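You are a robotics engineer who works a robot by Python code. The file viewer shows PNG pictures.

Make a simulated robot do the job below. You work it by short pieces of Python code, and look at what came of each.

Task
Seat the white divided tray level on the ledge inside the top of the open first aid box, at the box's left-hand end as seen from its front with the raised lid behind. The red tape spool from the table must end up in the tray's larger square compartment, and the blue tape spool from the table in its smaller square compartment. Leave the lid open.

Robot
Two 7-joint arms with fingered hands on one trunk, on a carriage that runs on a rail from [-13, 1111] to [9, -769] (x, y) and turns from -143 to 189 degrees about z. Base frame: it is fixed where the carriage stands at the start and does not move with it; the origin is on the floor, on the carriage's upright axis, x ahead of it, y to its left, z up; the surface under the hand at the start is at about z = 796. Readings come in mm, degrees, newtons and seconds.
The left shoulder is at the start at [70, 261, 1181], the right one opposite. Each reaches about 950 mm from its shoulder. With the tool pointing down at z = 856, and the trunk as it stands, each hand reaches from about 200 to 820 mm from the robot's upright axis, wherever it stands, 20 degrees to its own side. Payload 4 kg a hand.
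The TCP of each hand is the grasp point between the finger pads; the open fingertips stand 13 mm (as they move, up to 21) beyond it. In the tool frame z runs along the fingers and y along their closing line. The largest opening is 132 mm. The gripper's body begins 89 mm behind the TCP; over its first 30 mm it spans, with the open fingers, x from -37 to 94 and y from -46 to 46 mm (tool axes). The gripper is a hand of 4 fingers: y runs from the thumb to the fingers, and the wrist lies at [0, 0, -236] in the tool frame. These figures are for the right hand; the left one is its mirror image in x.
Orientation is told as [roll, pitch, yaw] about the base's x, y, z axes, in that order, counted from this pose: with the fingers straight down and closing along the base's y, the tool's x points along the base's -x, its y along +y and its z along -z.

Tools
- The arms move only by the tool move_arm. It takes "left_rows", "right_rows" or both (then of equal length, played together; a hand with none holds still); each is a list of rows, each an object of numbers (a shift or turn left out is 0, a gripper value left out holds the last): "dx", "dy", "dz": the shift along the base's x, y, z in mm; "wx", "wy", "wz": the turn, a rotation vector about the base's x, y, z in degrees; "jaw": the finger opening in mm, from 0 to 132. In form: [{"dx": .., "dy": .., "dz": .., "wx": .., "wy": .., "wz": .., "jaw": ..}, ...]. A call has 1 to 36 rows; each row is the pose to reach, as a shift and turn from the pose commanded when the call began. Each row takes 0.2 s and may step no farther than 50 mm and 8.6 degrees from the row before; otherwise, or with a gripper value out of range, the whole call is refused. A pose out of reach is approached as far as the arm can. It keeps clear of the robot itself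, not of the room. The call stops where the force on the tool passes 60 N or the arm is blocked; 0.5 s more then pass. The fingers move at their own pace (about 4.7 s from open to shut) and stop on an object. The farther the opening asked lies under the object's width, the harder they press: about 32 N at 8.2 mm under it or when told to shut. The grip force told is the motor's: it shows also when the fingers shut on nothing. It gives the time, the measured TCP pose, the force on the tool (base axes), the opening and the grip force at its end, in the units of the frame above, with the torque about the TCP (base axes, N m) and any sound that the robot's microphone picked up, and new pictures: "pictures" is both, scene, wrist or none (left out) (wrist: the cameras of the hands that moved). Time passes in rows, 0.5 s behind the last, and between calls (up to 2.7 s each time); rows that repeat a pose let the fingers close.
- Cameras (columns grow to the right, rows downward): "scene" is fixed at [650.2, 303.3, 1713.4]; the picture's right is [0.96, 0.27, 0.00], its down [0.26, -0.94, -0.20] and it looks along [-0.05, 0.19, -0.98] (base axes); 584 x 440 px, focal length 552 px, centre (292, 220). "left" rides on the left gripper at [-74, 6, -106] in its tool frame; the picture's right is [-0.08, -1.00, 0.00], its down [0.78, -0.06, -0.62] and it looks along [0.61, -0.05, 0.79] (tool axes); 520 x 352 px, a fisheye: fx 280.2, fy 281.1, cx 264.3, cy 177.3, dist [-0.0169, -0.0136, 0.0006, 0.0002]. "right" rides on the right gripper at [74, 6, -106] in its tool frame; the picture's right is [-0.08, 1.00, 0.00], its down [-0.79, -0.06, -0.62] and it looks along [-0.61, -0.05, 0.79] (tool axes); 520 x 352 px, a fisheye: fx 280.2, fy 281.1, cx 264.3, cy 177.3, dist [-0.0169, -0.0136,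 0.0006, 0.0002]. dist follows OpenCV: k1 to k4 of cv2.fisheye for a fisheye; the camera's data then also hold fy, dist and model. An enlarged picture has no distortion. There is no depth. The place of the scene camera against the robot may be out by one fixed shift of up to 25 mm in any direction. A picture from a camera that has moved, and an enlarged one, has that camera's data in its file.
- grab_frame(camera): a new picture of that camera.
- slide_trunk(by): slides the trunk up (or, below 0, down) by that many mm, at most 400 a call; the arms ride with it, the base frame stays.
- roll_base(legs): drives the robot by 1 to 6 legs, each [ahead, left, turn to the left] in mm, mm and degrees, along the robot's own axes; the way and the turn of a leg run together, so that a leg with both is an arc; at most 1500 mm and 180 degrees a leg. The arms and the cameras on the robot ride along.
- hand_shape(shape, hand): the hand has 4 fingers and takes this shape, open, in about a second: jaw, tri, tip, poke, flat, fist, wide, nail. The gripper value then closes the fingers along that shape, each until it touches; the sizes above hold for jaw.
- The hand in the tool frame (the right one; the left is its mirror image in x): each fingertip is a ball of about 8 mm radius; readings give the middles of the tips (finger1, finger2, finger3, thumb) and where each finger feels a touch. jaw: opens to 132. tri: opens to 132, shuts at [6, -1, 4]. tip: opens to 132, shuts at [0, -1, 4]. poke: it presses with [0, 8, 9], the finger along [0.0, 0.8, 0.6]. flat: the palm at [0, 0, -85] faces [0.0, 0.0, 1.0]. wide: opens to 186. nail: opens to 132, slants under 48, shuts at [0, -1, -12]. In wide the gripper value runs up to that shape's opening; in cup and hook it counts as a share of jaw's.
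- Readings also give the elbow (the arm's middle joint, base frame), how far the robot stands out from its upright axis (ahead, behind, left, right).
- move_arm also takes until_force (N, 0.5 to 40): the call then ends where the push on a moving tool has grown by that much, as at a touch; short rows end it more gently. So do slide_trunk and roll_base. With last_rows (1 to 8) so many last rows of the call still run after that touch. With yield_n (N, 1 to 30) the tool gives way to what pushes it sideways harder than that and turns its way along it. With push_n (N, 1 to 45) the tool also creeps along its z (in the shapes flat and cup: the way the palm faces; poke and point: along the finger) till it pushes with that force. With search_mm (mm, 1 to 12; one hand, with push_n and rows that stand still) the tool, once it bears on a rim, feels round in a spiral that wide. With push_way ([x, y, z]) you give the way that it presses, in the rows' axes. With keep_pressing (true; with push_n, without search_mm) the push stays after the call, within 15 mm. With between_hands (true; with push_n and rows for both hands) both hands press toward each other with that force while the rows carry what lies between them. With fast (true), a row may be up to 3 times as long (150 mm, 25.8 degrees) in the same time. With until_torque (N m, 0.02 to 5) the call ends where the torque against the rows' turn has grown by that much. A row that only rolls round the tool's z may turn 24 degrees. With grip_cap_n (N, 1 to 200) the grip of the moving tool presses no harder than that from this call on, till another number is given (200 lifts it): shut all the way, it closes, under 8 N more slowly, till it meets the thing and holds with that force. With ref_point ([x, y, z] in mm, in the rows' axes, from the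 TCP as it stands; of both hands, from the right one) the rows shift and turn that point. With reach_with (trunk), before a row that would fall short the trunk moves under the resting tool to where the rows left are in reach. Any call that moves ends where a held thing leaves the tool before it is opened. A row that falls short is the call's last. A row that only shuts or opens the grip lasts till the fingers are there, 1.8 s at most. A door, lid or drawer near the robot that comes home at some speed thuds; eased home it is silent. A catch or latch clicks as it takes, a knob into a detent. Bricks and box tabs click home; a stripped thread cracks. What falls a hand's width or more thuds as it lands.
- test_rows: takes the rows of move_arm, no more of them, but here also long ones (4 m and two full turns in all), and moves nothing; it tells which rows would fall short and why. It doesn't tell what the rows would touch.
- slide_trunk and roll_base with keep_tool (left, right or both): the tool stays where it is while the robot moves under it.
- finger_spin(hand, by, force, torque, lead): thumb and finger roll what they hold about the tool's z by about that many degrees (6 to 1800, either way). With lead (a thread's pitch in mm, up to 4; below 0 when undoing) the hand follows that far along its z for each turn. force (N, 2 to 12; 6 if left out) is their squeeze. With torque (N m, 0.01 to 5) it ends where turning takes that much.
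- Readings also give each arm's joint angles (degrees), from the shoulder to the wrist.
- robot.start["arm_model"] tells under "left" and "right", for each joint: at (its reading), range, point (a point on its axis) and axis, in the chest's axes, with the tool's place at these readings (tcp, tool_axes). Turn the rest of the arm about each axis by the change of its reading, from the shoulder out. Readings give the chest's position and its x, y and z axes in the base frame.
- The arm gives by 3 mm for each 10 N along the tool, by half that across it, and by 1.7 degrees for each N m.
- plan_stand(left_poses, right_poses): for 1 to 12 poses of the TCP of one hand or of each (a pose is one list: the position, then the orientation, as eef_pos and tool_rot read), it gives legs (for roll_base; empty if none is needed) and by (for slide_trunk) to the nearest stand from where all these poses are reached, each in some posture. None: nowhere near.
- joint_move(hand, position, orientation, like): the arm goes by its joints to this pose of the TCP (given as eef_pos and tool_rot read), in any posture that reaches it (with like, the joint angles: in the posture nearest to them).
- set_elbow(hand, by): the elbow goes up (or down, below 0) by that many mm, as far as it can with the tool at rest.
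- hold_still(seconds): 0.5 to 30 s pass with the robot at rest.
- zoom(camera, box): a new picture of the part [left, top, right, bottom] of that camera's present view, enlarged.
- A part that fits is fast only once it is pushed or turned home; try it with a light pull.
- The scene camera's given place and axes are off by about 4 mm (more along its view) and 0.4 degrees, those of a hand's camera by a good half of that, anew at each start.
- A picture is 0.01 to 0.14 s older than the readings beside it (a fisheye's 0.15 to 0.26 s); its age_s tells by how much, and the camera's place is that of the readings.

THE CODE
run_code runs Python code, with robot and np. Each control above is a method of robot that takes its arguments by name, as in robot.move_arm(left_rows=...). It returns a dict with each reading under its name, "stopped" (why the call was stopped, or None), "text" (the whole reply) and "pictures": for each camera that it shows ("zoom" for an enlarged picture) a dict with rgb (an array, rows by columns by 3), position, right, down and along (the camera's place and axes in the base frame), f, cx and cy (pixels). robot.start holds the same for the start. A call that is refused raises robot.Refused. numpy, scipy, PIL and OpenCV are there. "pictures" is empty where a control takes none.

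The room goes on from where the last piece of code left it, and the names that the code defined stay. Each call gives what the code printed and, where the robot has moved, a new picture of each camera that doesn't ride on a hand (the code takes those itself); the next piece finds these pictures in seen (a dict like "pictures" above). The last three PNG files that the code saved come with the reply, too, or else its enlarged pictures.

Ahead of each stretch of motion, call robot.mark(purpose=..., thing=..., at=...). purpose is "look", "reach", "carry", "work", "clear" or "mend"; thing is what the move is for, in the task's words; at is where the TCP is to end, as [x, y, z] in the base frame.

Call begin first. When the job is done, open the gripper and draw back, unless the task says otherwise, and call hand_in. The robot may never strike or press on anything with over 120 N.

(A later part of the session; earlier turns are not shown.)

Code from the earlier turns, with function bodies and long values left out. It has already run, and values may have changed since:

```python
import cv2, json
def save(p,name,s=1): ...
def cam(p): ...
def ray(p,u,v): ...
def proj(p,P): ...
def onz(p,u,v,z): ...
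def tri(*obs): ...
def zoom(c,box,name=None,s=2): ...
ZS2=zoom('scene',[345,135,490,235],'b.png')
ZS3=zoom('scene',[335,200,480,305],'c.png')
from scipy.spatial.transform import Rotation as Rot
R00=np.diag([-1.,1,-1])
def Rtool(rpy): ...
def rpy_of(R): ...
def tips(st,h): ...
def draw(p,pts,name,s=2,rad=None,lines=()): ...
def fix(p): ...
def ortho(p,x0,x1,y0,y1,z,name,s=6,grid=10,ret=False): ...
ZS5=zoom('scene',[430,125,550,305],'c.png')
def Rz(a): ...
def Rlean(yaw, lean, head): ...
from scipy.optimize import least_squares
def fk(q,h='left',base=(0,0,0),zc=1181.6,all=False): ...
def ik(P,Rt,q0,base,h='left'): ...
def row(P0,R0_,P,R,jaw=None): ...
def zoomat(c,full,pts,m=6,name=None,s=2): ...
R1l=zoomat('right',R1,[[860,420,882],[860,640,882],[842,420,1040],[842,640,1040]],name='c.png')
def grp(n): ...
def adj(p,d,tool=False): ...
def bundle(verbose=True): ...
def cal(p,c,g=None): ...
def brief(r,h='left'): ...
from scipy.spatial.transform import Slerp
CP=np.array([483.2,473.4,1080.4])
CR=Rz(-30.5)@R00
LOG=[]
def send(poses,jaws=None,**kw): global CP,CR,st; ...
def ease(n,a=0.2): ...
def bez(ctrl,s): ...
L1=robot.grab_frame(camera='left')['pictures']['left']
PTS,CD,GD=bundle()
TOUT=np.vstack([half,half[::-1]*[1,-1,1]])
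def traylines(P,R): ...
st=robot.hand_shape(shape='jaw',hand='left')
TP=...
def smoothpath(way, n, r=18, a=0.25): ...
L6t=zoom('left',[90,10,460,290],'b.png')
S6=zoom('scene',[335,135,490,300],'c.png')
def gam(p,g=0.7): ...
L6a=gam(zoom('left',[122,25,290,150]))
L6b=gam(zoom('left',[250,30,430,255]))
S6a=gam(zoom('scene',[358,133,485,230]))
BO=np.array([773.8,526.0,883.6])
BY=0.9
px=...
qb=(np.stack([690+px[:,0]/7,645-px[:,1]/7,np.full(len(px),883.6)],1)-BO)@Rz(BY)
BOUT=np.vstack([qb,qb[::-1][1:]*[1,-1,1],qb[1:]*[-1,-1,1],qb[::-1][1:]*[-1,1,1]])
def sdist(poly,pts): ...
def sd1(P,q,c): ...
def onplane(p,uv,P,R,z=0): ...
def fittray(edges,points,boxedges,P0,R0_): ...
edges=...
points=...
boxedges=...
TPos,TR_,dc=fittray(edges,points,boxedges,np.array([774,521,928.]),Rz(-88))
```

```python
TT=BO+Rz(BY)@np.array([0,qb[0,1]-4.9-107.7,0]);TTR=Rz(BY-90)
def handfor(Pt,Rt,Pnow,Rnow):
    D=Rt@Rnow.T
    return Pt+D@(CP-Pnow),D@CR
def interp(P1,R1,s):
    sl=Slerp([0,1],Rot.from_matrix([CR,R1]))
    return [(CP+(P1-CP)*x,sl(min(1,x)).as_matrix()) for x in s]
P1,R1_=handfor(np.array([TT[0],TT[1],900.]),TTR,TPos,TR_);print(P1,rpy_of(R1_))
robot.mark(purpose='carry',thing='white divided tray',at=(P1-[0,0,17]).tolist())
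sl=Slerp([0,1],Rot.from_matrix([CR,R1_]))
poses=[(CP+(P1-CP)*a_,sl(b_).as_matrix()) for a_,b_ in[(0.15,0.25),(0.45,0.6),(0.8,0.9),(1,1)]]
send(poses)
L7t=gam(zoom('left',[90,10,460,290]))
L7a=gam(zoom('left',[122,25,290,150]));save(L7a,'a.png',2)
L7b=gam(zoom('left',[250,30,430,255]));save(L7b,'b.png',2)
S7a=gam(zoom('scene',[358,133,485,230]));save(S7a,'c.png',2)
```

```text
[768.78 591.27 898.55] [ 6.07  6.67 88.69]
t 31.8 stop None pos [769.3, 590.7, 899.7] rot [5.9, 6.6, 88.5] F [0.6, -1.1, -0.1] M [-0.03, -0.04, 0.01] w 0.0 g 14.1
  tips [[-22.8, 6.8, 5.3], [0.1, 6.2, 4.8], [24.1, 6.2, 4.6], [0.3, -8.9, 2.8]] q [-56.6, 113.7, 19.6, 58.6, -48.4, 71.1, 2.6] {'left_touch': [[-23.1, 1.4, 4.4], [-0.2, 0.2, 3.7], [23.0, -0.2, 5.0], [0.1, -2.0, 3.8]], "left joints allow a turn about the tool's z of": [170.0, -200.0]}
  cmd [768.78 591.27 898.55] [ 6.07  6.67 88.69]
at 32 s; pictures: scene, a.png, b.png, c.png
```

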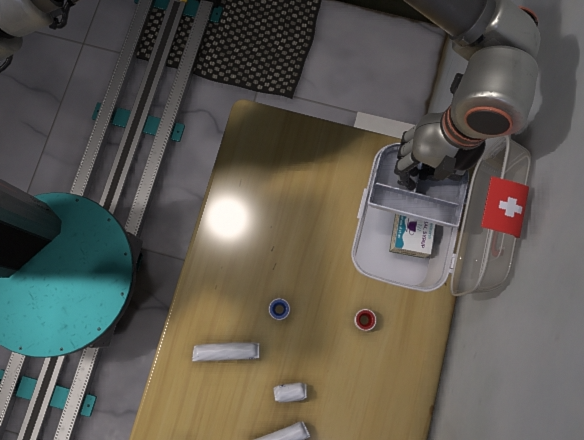

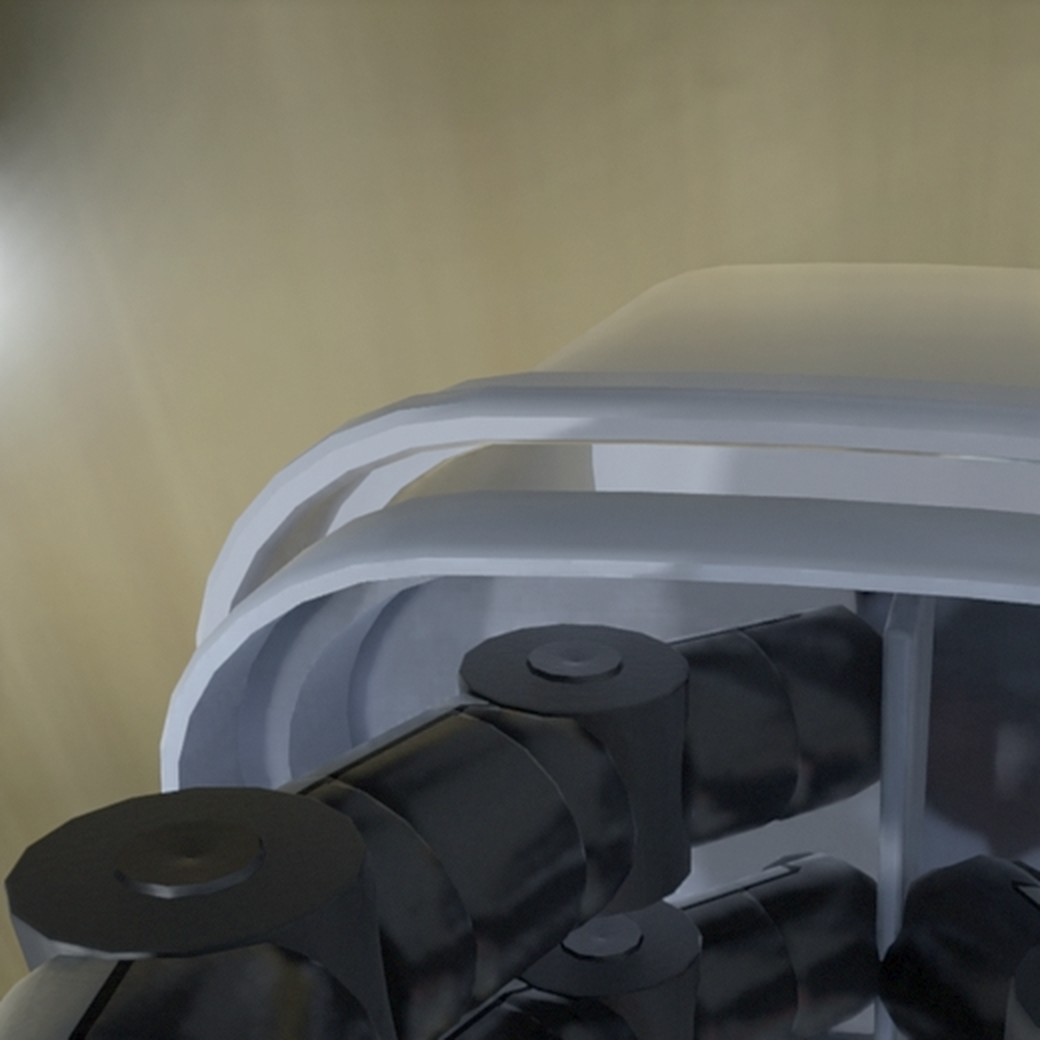

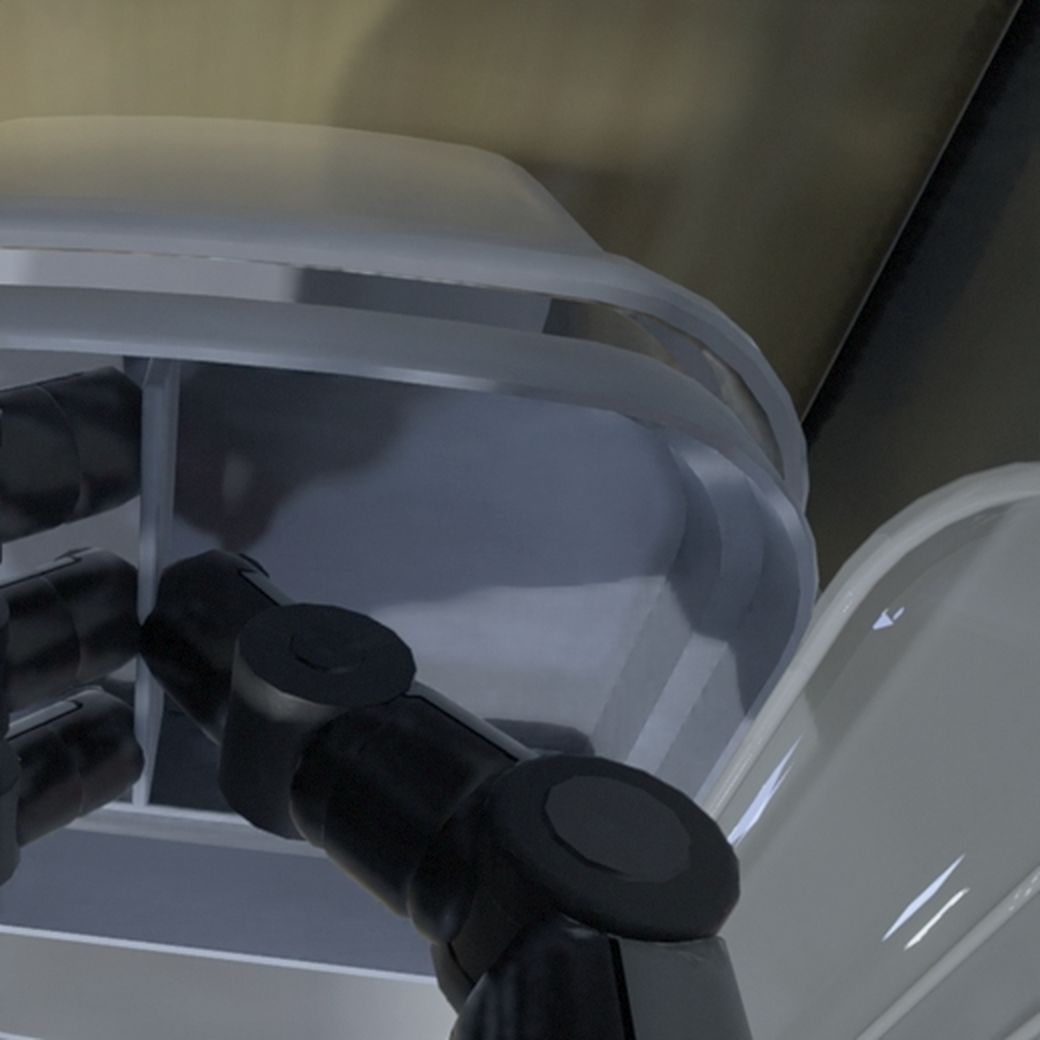

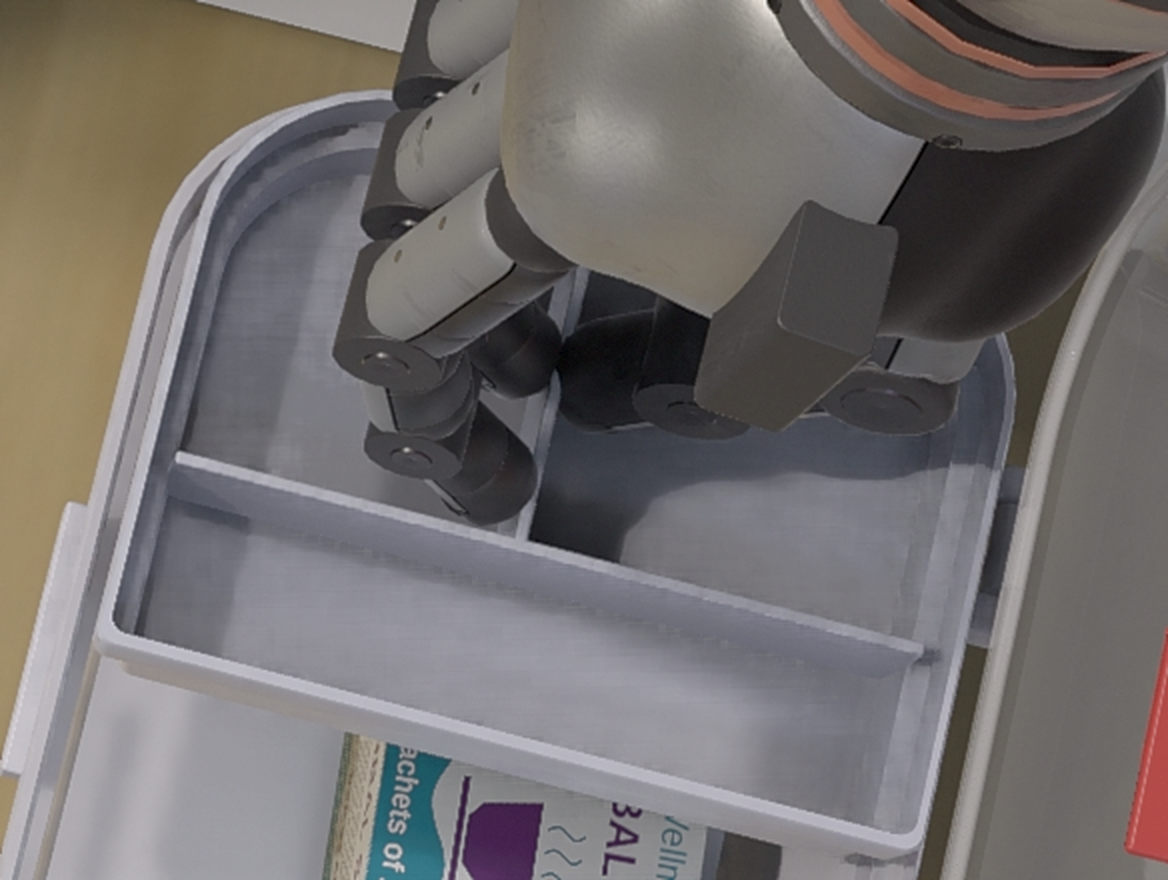

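```python
sw={id(L6a):L7a,id(L6b):L7b}
edges7=[(sw[id(p)],c,o_,uv) for p,c,o_,uv in edges if c=='left']+[(S7a,'scene',0,[(385,90),(300,104),(240,147),(203,205),(165,365),(130,505),(97,630),(1014,395),(996,500),(960,675),(924,835)]),(S7a,'scene',-1.9,[(200,653),(500,731),(850,823)])]
points7=[(L7a,'left','divend',(898,634)),(L7b,'left','junc',(140,807)),(S7a,'scene','junc',(521,544)),(S7a,'scene','ld-',(177,457)),(S7a,'scene','ld+',(924,648))]
boxedges7=[(L7a,'left',0,0.35,[(197,635),(208,578),(235,522),(272,477)]),(L7a,'left',-2.1,0.35,[(480,441),(650,441),(950,455),(350,470)]),(L7b,'left',0,0.35,[(809,490),(803,430),(752,340)]),(L7b,'left',-2.1,0.35,[(300,264),(550,296)])]
TPos,TR_,dc=fittray(edges7,points7,boxedges7,np.array([774,521,900.]),TTR);print(TT)
```

```text
rms 0.8915185285890884 [ 0.1  0.2  0.6  1.   0.4  0.3  0.2 -0.1 -0.4  0.5  1.2 -0.4  0.2  0.1
  0.2 -0.1  1.2  0.2 -0.4 -1.1 -1.2 -1.2 -0.8  0.9 -0.3  0.5 -1.2 -1.3
  2.1 -0.2  0.3  0.7  0.2 -1.3 -1.4 -0.5 -1.2  1.  -2.7  0.3  1.   0.9
  1.8  0.2  0.9 -0.2 -0.8 -0.6 -0.4  0.5  0.2  0.2  0.  -0.6  0.6 -0.1
  0.7  0.2 -1.6  0.4 -0.4  1.7 -0.2  1.1 -1.9] cam [ 0.45 -0.42  2.02 -0.05  0.29 -0.47]
tray [773.99 523.01 899.55] tilt wrt level [ 0.29 -0.43 -0.02]
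[773.87 521.83 883.6 ]
at 32 s; pictures: none, as the robot has not moved
```

```python
P1,R1_=handfor(np.array([TT[0],TT[1],879.5]),TTR,TPos,TR_)
robot.mark(purpose='carry',thing='white divided tray',at=P1.tolist())
zs=CP[2]+(P1[2]-CP[2])*np.array([.15,.32,.49,.63,.74,.83,.92,1])
poses=[(np.array([P1[0],P1[1],z]),R1_) for z in zs]
send(poses,until_force=3)
print(st['text'][:300])
L8a=gam(zoom('left',[122,25,290,150]));save(L8a,'a.png',2)
L8b=gam(zoom('left',[250,30,430,255]));save(L8b,'b.png',2)
S8a=gam(zoom('scene',[358,133,485,230]));save(S8a,'c.png',2)
```

```text
t 34.1 stop stopped in row 8 (left hand): the force on the tool changed by as much as was asked; the commanded pose now lies on the row's line, as far along as the tool got pos [768.5, 591.6, 881.0] rot [6.5, 6.9, 88.6] F [0.0, 0.2, 0.0] M [-0.01, 0.01, -0.03] w 0.0 g 14.5
  tips [[-22.8, 6.8, 5.3], [0.7, 7.1, 5.7], [24.1, 6.2, 4.6], [0.6, -8.2, 2.6]] q [-59.5, 115.0, 17.9, 57.7, -44.5, 69.1, 0.7] {'left_touch': [[-23.3, 0.9, 4.2], [0.3, 1.0, 3.9], [23.1, -0.8, 5.5], [-0.1, -2.2, 4.1]], "left joints allow a turn about the tool's z of": [170.0, -210.0], 'stopped in row 8 (left hand)': "the force on the tool changed by as much as was asked; the commanded pose now lies on the row's line, as far along as the tool got"}
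  cmd [768.5 591.6 881. ] [ 6.5  6.9 88.6]
time_s: 34.1
left_eef_pos: [768.5, 591.6, 881.0]
left_tool_rot: [6.5, 6.9, 88.6]
left_contact_force: [0.0, 0.2, 0.0]
left_moment: [-0.01, 0.01, -0.03]
left_width: 0.0
left_gripper_force: 14.5
left_shape: jaw
left_fingertips: [[-22.8, 6.8, 5.3], [0.7, 7.1, 5.7], [24.1, 6.2, 4.6], [0.6, -8.2, 2.6]]
le
at 34 s; pictures: scene, a.png, b.png, c.png
```

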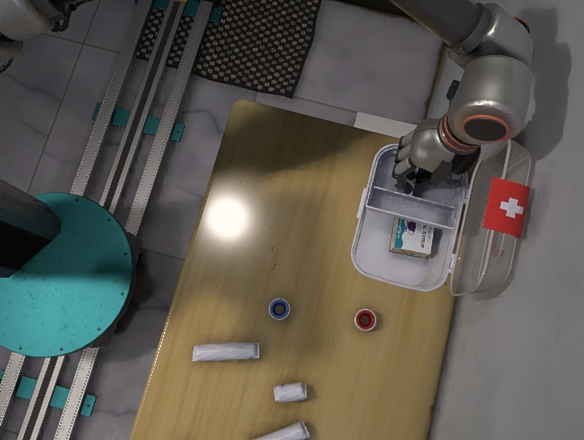

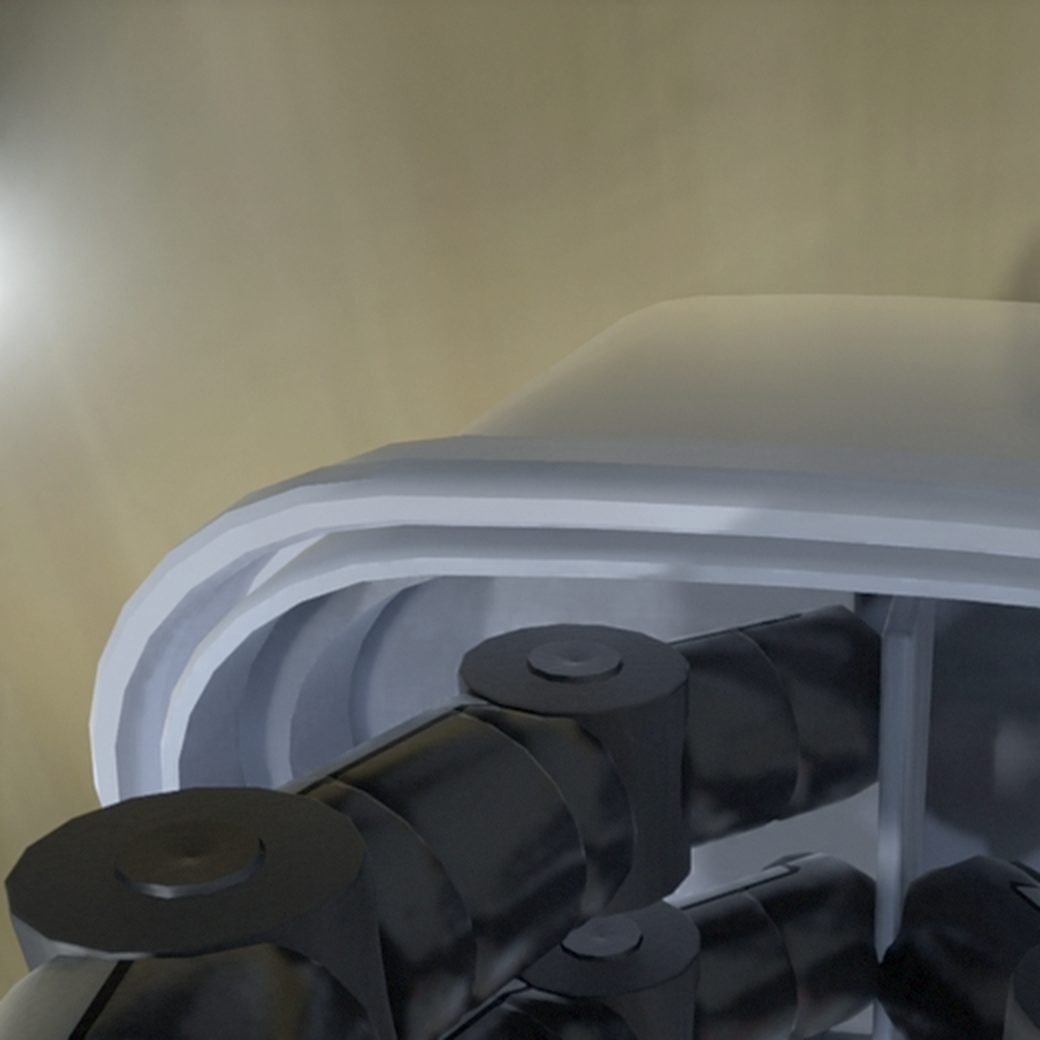

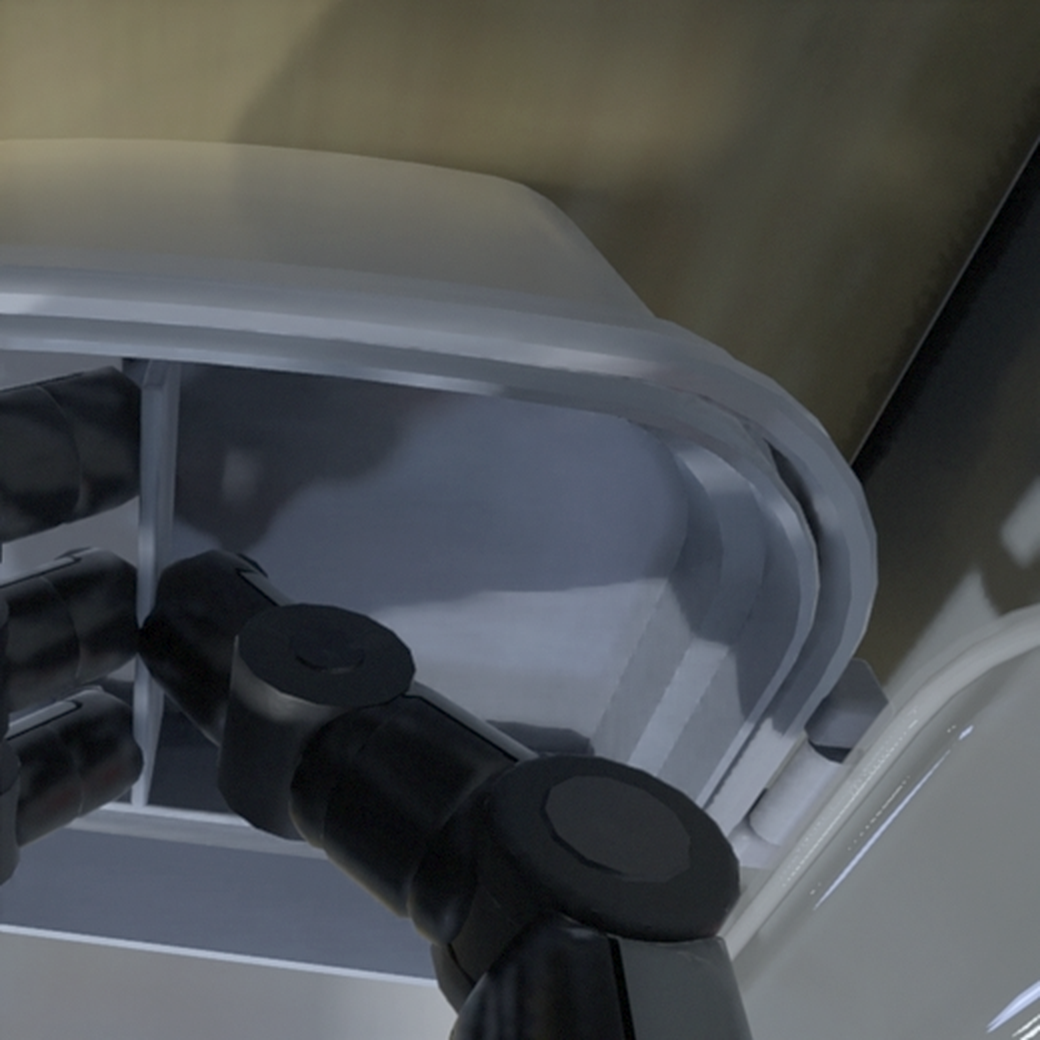

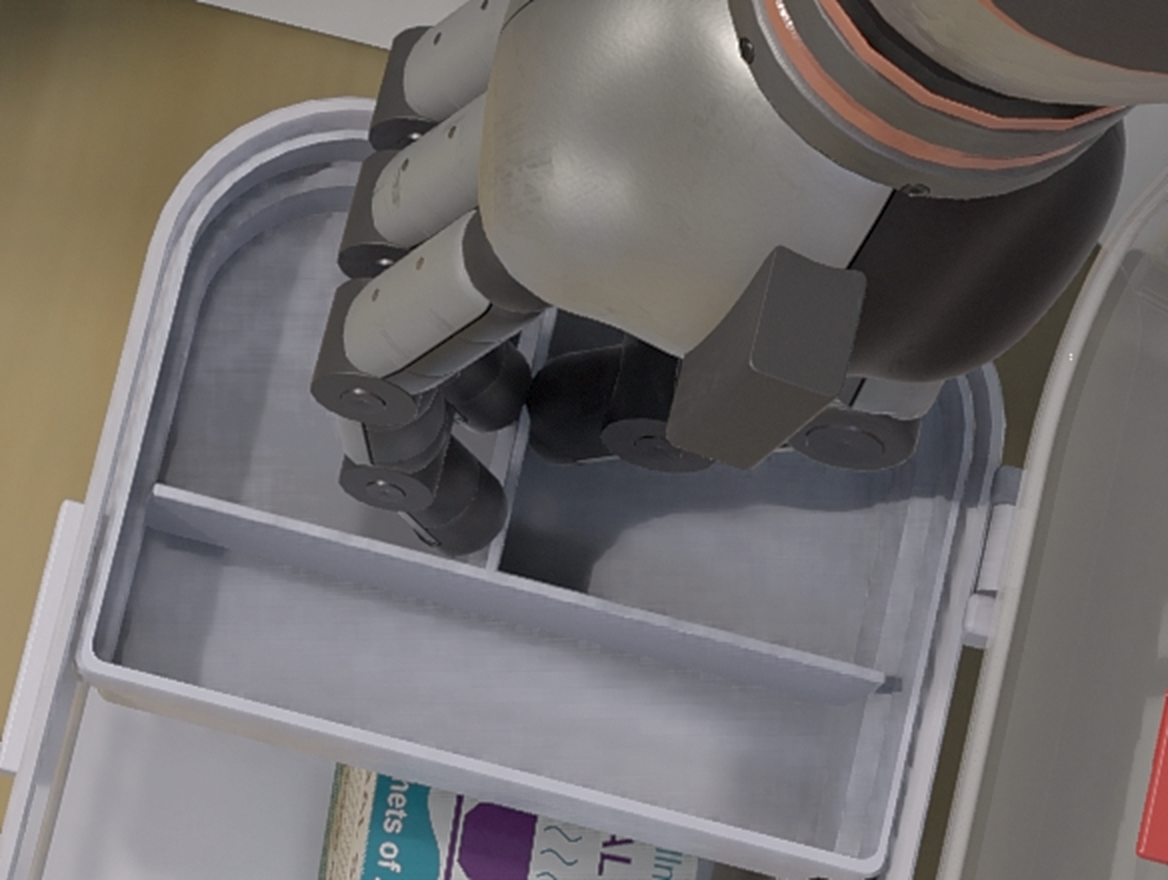

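```python
robot.mark(purpose='clear',thing='white divided tray',at=[CP[0],CP[1],915.])
Pa=CP.copy();Ra=CR.copy()
send([(Pa,Ra)]+[(Pa+[0,0,d],Ra) for d in(6,18,34)],jaws=[16,18,22,27])
RED=PTS['red'].copy();R90=Rz(90)@R00
robot.mark(purpose='reach',thing='red tape spool',at=[RED[0],RED[1],813.])
Q=smoothpath([[*CP,0],[762,560,926,0.4],[755,470,926,1],[755,365,920,1],[RED[0],RED[1],842,1]],13,r=14,a=0.2)
sl=Slerp([0,1],Rot.from_matrix([CR,R90]))
send([(q[:3],sl(np.clip(q[3],0,1)).as_matrix()) for q in Q],jaws=[48]*len(Q))
L9=robot.grab_frame(camera='left')['pictures']['left']
L9t=gam(zoom('left',[130,20,410,260]));save(L9t,'a.png',2)
S9a=gam(zoom('scene',[358,133,485,230]));save(S9a,'c.png',2)
```

```text
t 36.2 stop None pos [767.6, 591.2, 914.5] rot [6.5, 6.9, 88.6] F [0.2, 0.5, -1.0] M [-0.01, 0.02, -0.03] w 27.3 g 0.2
  tips [[-23.2, 22.5, 5.4], [-0.5, 21.3, 5.5], [22.6, 21.2, 5.0], [0.1, -22.8, 2.9]] q [-53.5, 114.6, 16.4, 58.7, -46.6, 72.5, 2.2] {"left joints allow a turn about the tool's z of": [180.0, -200.0]}
  cmd [768.5 591.6 915. ] [ 6.5  6.9 88.6]
t 39.2 stop None pos [757.0, 357.9, 841.5] rot [0.2, 0.2, 90.3] F [-0.9, 0.5, -0.4] M [0.02, -0.03, 0.0] w 48.2 g 0.0
  tips [[-23.7, 32.2, 4.9], [0.2, 31.2, 5.3], [23.8, 31.7, 5.0], [-0.1, -33.9, 1.9]] q [-66.6, 140.9, 17.4, 69.7, -41.8, 50.0, 30.5] {"left joints allow a turn about the tool's z of": [200.0, -150.0]}
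  cmd [756.08 361.39 842.  ] [ 0.  0. 90.]
at 39 s; pictures: scene, a.png, c.png
```

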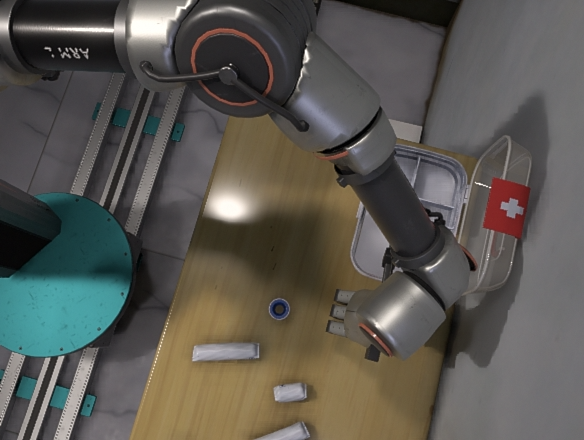

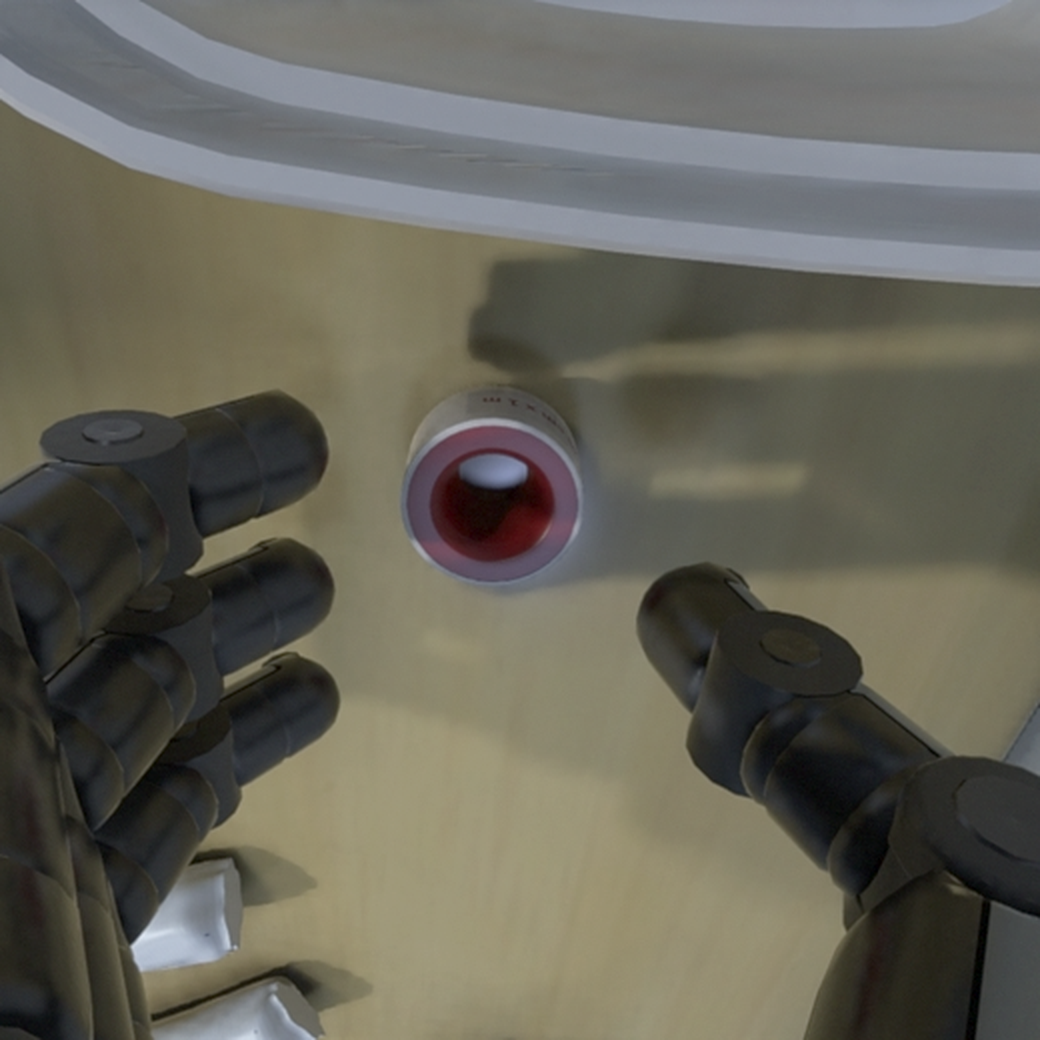

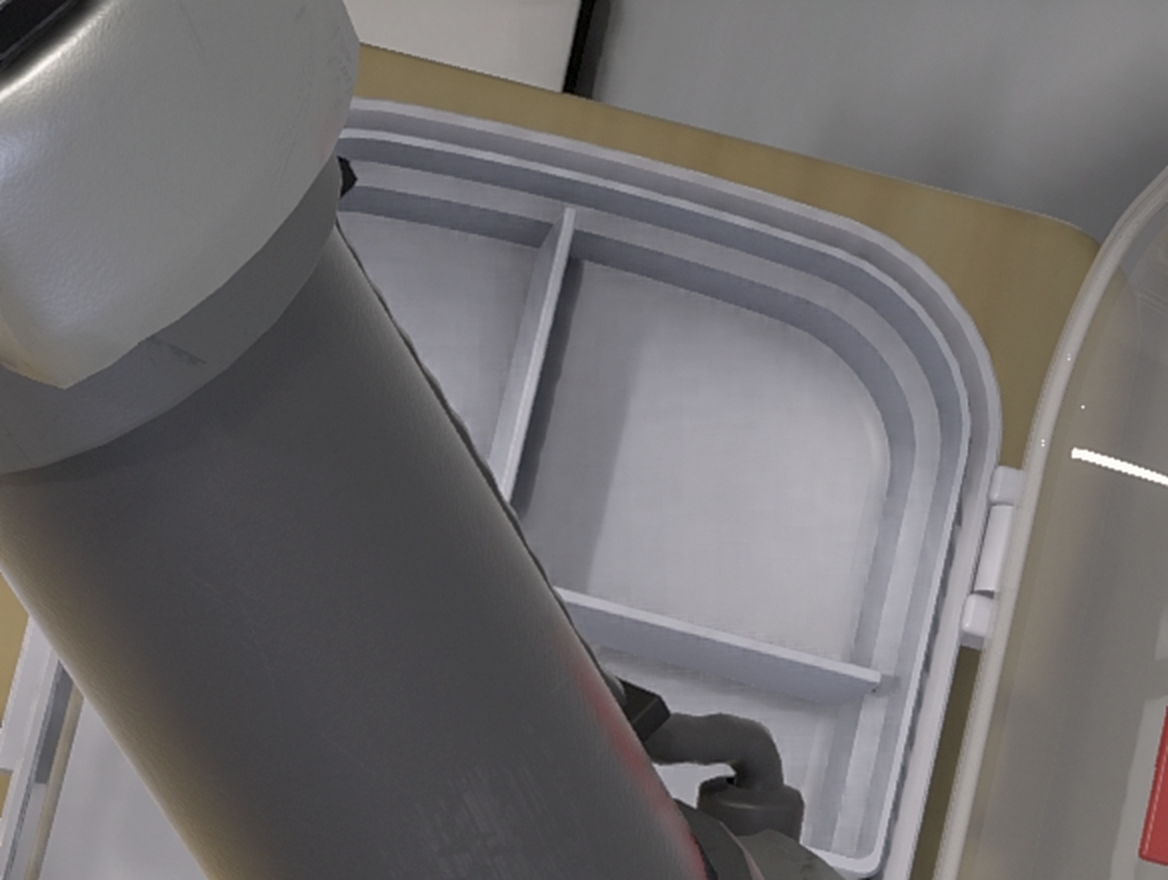

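```python
CD['left']=CD['left']+np.array([0.1,-0.3,1.0,-0.05,0.15,-0.25])
p=cal(L9t,'left')
ring=[(402,503),(582,503),(492,419),(492,586),(428,445),(556,445),(428,561),(556,561)]
def circ(p,uv,z):
    W=np.array([onz(p,u/2,v/2,z) for u,v in uv]);s=least_squares(lambda x:np.linalg.norm(W[:,:2]-x[:2],axis=1)-x[2],np.r_[W.mean(0)[:2],16]);return s.x,s.fun.round(1)
c,e=circ(p,ring,812.3);print(c,e,RED,st['left_elbow'])
CP=0.5*(np.array(st['left_eef_pos'])+CP+[0.2,-1.4,0]);print(CP)
tgt=np.array([0.5*(c[0]+RED[0])-1.0,0.5*(c[1]+RED[1]),811.8]);print(tgt)
assert np.linalg.norm(c[:2]-RED[:2])<4
robot.mark(purpose='reach',thing='red tape spool',at=tgt.tolist())
send([(CP+(tgt-CP)*np.array([min(1,1.5*x),min(1,1.5*x),x]),R90) for x in ease(4,0.4)],jaws=[48,48,46,42])
if not st['stopped'] and abs(st['left_contact_force'][2])<4:
    send([(tgt,R90)]*4,jaws=[0]*4,grip_cap_n=10)
L10t=gam(zoom('left',[90,40,450,290]));save(L10t,'a.png',2)
```

```text
[755.62 362.67  16.24] [-0.1 -0.1  0.2  0.1 -0.1 -0.   0.  -0.1] [756.08 361.39 811.92] [551.8, 532.9, 1273.1]
[756.64 358.95 841.75]
[754.85 362.03 811.8 ]
t 40.6 stop None pos [754.2, 363.3, 811.8] rot [0.1, 0.2, 90.3] F [-0.4, -0.2, 0.5] M [0.02, 0.0, 0.01] w 42.2 g 0.1
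  tips [[-23.4, 29.2, 4.8], [-0.1, 28.8, 5.1], [22.9, 29.1, 5.9], [0.8, -30.2, 2.5]] q [-66.7, 146.6, 5.4, 72.0, -26.7, 41.6, 22.2] {"left joints allow a turn about the tool's z of": [0.0, 0.0]}
  cmd [754.85 362.03 811.8 ] [ 0.  0. 90.]
t 43.7 stop None pos [754.1, 363.3, 812.1] rot [0.1, 0.2, 90.3] F [0.1, 0.9, 0.3] M [0.03, 0.01, 0.01] w 18.8 g 7.9
  tips [[-24.0, 3.2, 3.6], [-0.4, 24.5, 4.7], [23.0, 7.0, 4.3], [-0.2, -21.8, 3.2]] q [-66.7, 146.6, 5.4, 72.0, -26.7, 41.6, 22.3] {'left_mean force': [0.04, 0.09, 0.16], 'left_touch': [None, [-1.0, 17.9, 5.4], [17.0, 4.0, 3.5], [1.2, -15.2, 2.3]], "left joints allow a turn about the tool's z of": [0.0, 0.0]}
  cmd [754.85 362.03 811.8 ] [ 0.  0. 90.]
at 44 s; pictures: scene, a.png
```

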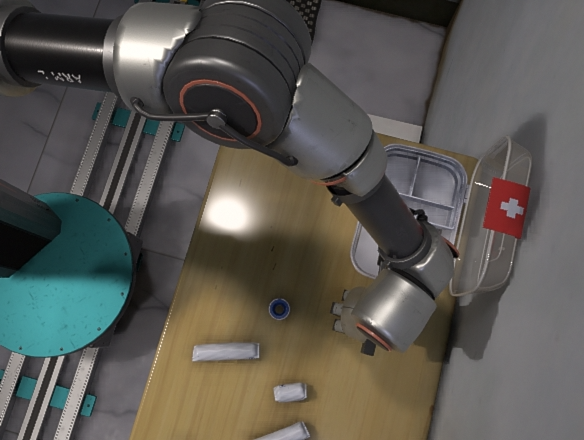

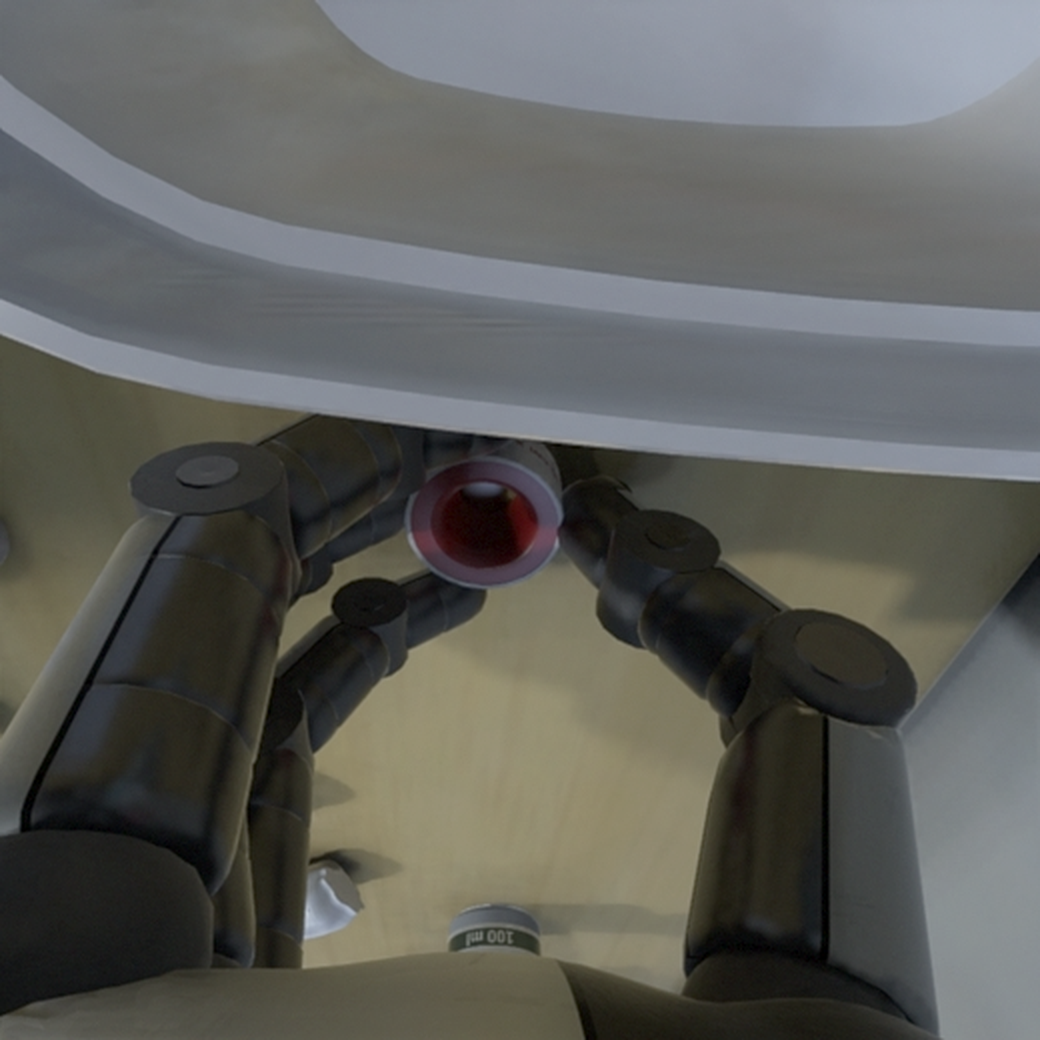

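```python
def intool(p,stt,uv,x):
    P=np.array(stt['left_eef_pos']);R=Rtool(stt['left_tool_rot'])
    o,d=ray(cal(p,'left'),uv[0]/2,uv[1]/2);o=R.T@(o-P);d=R.T@d;return o+d*(x-o[0])/d[0]
s9=LOG[-3][2];s10=LOG[-1][2];s1=LOG[0][2]
print('48: f DIP',intool(L9t,s9,(113,431),-33),'t DIP',intool(L9t,s9,(790,647),-10.5),'t PIP',intool(L9t,s9,(1015,815),-12))
print('25: f DIP',intool(L1,s1,(340,202),-33),'f PIP',intool(L1,s1,(211,285),-34),'t DIP',intool(L1,s1,(678,329),-10.5),'t PIP',intool(L1,s1,(810,430),-12))
print('held: f1 PIP',intool(L10t,s10,(208,470),-34),'f3 DIP',intool(L10t,s10,(370,600),13),'t',intool(L10t,s10,(670,538),-10.5),intool(L10t,s10,(842,655),-12))
print('hub r',np.linalg.norm(intool(L9t,s9,(41,438),-32)-intool(L9t,s9,(187,436),-32))/2,np.linalg.norm(intool(L10t,s10,(131,484),-33)-intool(L10t,s10,(286,474),-33))/2,np.linalg.norm(intool(L10t,s10,(763,645),-11)-intool(L10t,s10,(916,690),-11))/2)
p=cal(S9a,'scene')
a_=onz(p,570/2,210/2,880.6);b_=onz(p,879/2,677/2,880.6);print(a_,b_,TT+TTR@TP['divend'],TT+TTR@TP['ld+'])
# lid: rim points
print('lid top rim',tri((cal(ZS5,'scene'),710/2,510/2),(cal(R1l,'right','B'),362/2,678/2)))
print('lid rim +y',[onz(cal(ZS5,'scene'),u/2,v/2,z) for u,v,z in[(622,300,890),(770,255,1036),(800,90,1030)]])
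print('lid top plate',tri((cal(L6t,'left'),1003/2,820/2),(cal(R1l,'right','B'),503/2,533/2)))
```

```text
48: f DIP [-33.    46.86 -13.94] t DIP [-10.5  -38.41 -16.71] t PIP [-12.   -53.12 -46.97]
25: f DIP [-33.    37.12 -14.1 ] f PIP [-34.    47.75 -45.33] t DIP [-10.5  -29.37 -15.57] t PIP [-12.   -47.72 -45.13]
held: f1 PIP [-34.    39.61 -40.56] f3 DIP [ 13.    27.26 -10.72] t [-10.5  -29.8  -15.13] [-12.   -48.26 -44.6 ]
hub r 7.918486749228674 8.866669071202777 10.411221241777346
[765.8  622.75 880.6 ] [834.6 557.3 880.6] [767.17 623.24 882.6 ] [836.31 557.62 882.6 ]
lid top rim (array([ 847.43,  495.3 , 1036.44]), [0.1, 0.1])
lid rim +y [array([851.91, 594.48, 890.  ]), array([ 848.64,  564.55, 1036.  ]), array([ 848.98,  612.97, 1030.  ])]
lid top plate (array([886.35, 560.73, 963.26]), [0.3, 0.3])
at 44 s; pictures: none, as the robot has not moved
```

```python
from scipy.spatial import cKDTree
from scipy.optimize import differential_evolution
TF=np.array([772.4,521.5,881.7]);TFR=Rz(BY-90)
def dens(P,step=1.0):
    P=np.array(P,float);L=np.r_[0,np.cumsum(np.linalg.norm(np.diff(P,axis=0),axis=1))];t=np.arange(0,L[-1],step)
    return np.stack([np.interp(t,L,P[:,j]) for j in range(3)],1)
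def inset(P,d,c):
    P=dens(P);T=np.gradient(P,axis=0);N=np.stack([-T[:,1],T[:,0],0*T[:,0]],1);N/=np.linalg.norm(N,axis=1)[:,None]+1e-9
    N*=np.sign(((c-P)*N).sum(1))[:,None];return P+N*d
cc=np.array([-53,0,0.]);ob=[]
for z in np.arange(0,-11,-2.): ob+=[inset(TOUT,1.9,cc)+[0,0,z]]
for z in np.arange(-10,-23,-2.): ob+=[inset(TOUT,6.5,cc)+[0,0,z]]
for z in np.arange(0,-22,-2.):
    for o_ in(-1,1): ob+=[dens([TP['divend'],TP['junc']])+[0,o_,z],dens([TP['ld+'],TP['ld-']])+[o_,0,z]]
ob=np.vstack(ob)@TFR.T+TF;ob=np.vstack([ob,inset(BOUT,2.1,np.zeros(3))@Rz(BY).T+BO]);KT=cKDTree(ob)
lid=dens(BOUT,3);lid=np.stack([850.5-lid[:,0]*0.02,526+lid[:,1],963+lid[:,0]],1)
lid=np.vstack([lid]+[dens([[x,494,1040],[x,561,1040]],3) for x in(835,842)]);KL=cKDTree(lid)
def seg(a,b,r0,r1,n=6): return [np.r_[np.array(a)+(np.array(b)-a)*t,r0+(r1-r0)*t] for t in np.linspace(0,1,n)]
def finger(x,y):
    dip=np.array([x,37.1+(y-21)*0.8,-13.5 if y>15 else -11]);pip=np.array([x,47.7+(y-21)*0.5,-44])
    return seg(np.array([x,y,4.8]),dip,8.3,9)+seg(dip,pip,9,10.5)
def thumb(y):
    dip=np.array([0,-29.5+(y+22)*0.75,-15.5]);pip=np.array([0,-48+(y+22)*0.45,-45])
    return seg(np.array([0,y,3.]),dip,9,10)+seg(dip,pip,10,12)
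SP=np.array(finger(-23,3)+finger(23,5)+finger(-23,16)+finger(23,16)+finger(-23,26.5)+finger(23,26.5)+finger(0,26.5)+thumb(-22)+thumb(-27.7))
th=np.radians(np.arange(0,360,15));ci=np.stack([np.cos(th),np.sin(th),0*th],1)
SPL=np.vstack([ci*16.4+[-1,1.5,z] for z in(-0.5,7.5,15.5)])
BODY=np.array([[x,y,z] for x in(-40,-20,0,20,40) for y in(-48,0,48) for z in(-90,-105,-120)]+[[x,y,z] for x in(-94,-75,55,75) for y in(-18,20) for z in(-90,-125)]+[[x,-62,-45] for x in(-11,11)],float)
BODY=np.vstack([BODY]+[ci*42+[0,0,z] for z in(-135,-150,-165,-180)])
def ev(x):
    P=np.array(x[:3]);R=Rot.from_rotvec(np.radians([x[4],x[5],0])).as_matrix()@Rz(x[3])@R00
    cf=(KT.query(SP[:,:3]@R.T+P)[0]-SP[:,3]).min();S_=SPL@R.T+P;cs=KT.query(S_)[0].min()
    Bp=BODY@R.T+P;cl=min(KL.query(Bp+[0,0,d])[0].min() for d in(0,12,24))
    c=np.array([-1,1.5,7.5])@R.T+P
    return cf,cs,cl,c,S_[:,2].min()-(TF[2]-21.7),R
def opt(cx,cy,yr):
    def cost(x):
        cf,cs,cl,c,low,R=ev(x)
        return c[2]+20*max(0,2.3-cf)+20*max(0,5-cs)+5*max(0,14-cl)+0.12*np.hypot(x[4],x[5])+5*max(0,abs(c[0]-cx)-9)+5*max(0,abs(c[1]-cy)-9)+0.005*abs(x[3]-90)
    s=differential_evolution(cost,[(cx-12,cx+12),(cy-12,cy+12),(875,900),yr,(-14,14),(-14,14)],seed=1,maxiter=120,popsize=12,tol=1e-6,polish=False)
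    print(s.x,ev(s.x)[:5]);return s.x
LC=TF+TFR@np.array([-68,29,0]);SCc=TF+TFR@np.array([-68,-34,0]);print(LC,SCc)
for yr in[(60,100),(100,150),(150,200)]:
    opt(LC[0],LC[1],yr);opt(SCc[0],SCc[1],yr)
```

```text
[800.33 589.95 881.7 ] [737.34 588.96 881.7 ]
[806.37 590.9  894.6   82.74  -7.83 -13.99] (np.float64(2.3017677647180435), np.float64(13.660589396555604), np.float64(13.99992889298147), array([806.87, 591.03, 886.9 ]), np.float64(14.7202244563573))
[744.39 581.97 893.17  74.25  -7.36  -2.83] (np.float64(2.3111690827646676), np.float64(5.016561543721803), np.float64(53.22799233596064), array([743.59, 582.37, 885.51]), np.float64(15.351241907701365))
[802.73 590.93 896.33 104.04 -10.42   9.79] (np.float64(2.3016479171567727), np.float64(15.400629414325847), np.float64(6.788527781166514), array([799.78, 590.21, 889.24]), np.float64(17.44040884491801))
[745.2  589.68 894.71 100.11   0.17  -0.74] (np.float64(2.3063652836638315), np.float64(5.206644728429086), np.float64(37.111721894970636), array([743.64, 590.42, 887.19]), np.float64(18.97088289832061))
[805.32 592.89 894.3  178.81  -0.19  -9.49] (np.float64(2.3192344859044844), np.float64(14.521012055517621), np.float64(10.782311307963013), array([805.53, 591.38, 886.74]), np.float64(16.14380522619399))
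[739.38 589.43 890.18 150.29 -12.72   9.04] (np.float64(2.3086150793699343), np.float64(12.03543301861937), np.float64(18.701579269196156), array([736.64, 587.03, 883.39]), np.float64(11.292168694438601))
at 44 s; pictures: none, as the robot has not moved
```

```python
def Rx3(yaw,a,b): return Rot.from_rotvec(np.radians([a,b,0])).as_matrix()@Rz(yaw)@R00
XR=[805.8,591,894.8,84,-6,-14];print(ev(XR)[:5])
Q=smoothpath([[*CP,90,0,0],[CP[0]-2,CP[1],928,90,0,0],[768,490,930,86,-4,-10],[803,588,926,84,-6,-14],[XR[0],XR[1],906,84,-6,-14]],17,r=12,a=0.18)
for q in Q: print(q,np.round(ev(q)[:3],1))
poses=[(q[:3],Rx3(*q[3:])) for q in Q]
t=robot.test_rows(left_rows=[row(CP,CR,*p_) for p_ in poses]);print(t['text'])
if 'every row is in reach' in t['text'] and min(ev(q)[2] for q in Q)>10:
    robot.mark(purpose='carry',thing='red tape spool',at=XR[:3])
    send(poses)
    L11t=gam(zoom('left',[90,10,450,290]));save(L11t,'a.png',2)
    draw(cal(L11t,'left'),[],'a.png',lines=traylines(TF,TFR))
    S11=gam(zoom('scene',[358,100,540,240]));save(S11,'c.png',2)
```

```text
(np.float64(2.0851112458458427), np.float64(14.311494458968495), np.float64(13.732761102096244), array([806.28, 591.35, 887.11]), np.float64(15.08489828906636))
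[754.71 362.03 819.6   90.     0.     0.  ] [32.9 75.2 50.2]
[754.44 362.03 835.55  90.     0.     0.  ] [28.3 62.3 50.3]
[754.02 362.03 859.63  90.     0.     0.  ] [27.  46.7 50.6]
[753.6  362.03 884.53  90.     0.     0.  ] [26.4 40.4 51. ]
[753.21 362.33 909.15  89.99  -0.01  -0.02] [31.9 41.3 51.3]
[753.9  370.56 925.89  89.73  -0.27  -0.67] [37.4 41.6 49.7]
[756.52 393.07 928.48  89.03  -0.97  -2.43] [30.6 30.6 36.2]
[759.45 417.79 928.87  88.26  -1.74  -4.36] [30.2 28.4 32.9]
[762.38 442.52 929.26  87.48  -2.52  -6.29] [30.5 31.1 33.2]
[765.33 467.25 929.64  86.71  -3.29  -8.22] [37.7 44.3 33. ]
[769.51 491.68 929.72  86.01  -3.99  -9.93] [29.7 34.6 31.1]
[777.05 515.32 928.96  85.48  -4.52 -11.03] [29.6 28.4 25.2]
[785.41 538.76 928.01  85.    -5.   -11.99] [27.2 28.9 20.1]
[793.78 562.17 927.02  84.53  -5.47 -12.95] [25.8 27.5 16.5]
[801.23 582.26 923.04  84.13  -5.87 -13.75] [23.6 28.2 13.6]
[804.56 589.17 912.84  84.02  -5.98 -13.97] [14.2 23.  10.5]
[805.8 591.  906.   84.   -6.  -14. ] [ 7.8 19.  12.2]
every row is in reach
left fingertips at the last pose, as now bent (base frame): [[806.0, 615.0, 898.0], [784.0, 594.0, 894.0], [797.0, 570.0, 901.0], [828.0, 590.0, 908.0]]
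t 47.4 stop None pos [804.6, 593.6, 905.8] rot [-14.5, 4.7, 83.7] F [0.6, -0.8, 0.2] M [-0.01, -0.03, 0.04] w 18.5 g 8.2
  tips [[-23.2, 2.5, 3.6], [0.2, 22.9, 5.1], [22.8, 6.3, 5.4], [-0.2, -21.8, 3.2]] q [-38.5, 113.2, 0.4, 72.0, -51.8, 45.7, 3.2] {'left_touch': [None, [-0.6, 16.9, 5.4], [16.8, 3.2, 4.9], [0.9, -15.8, 3.6]], "left joints allow a turn about the tool's z of": [180.0, -230.0]}
  cmd [805.8 591.  906. ] [-14.58   4.46  83.43]
at 47 s; pictures: scene, a.png, c.png
```

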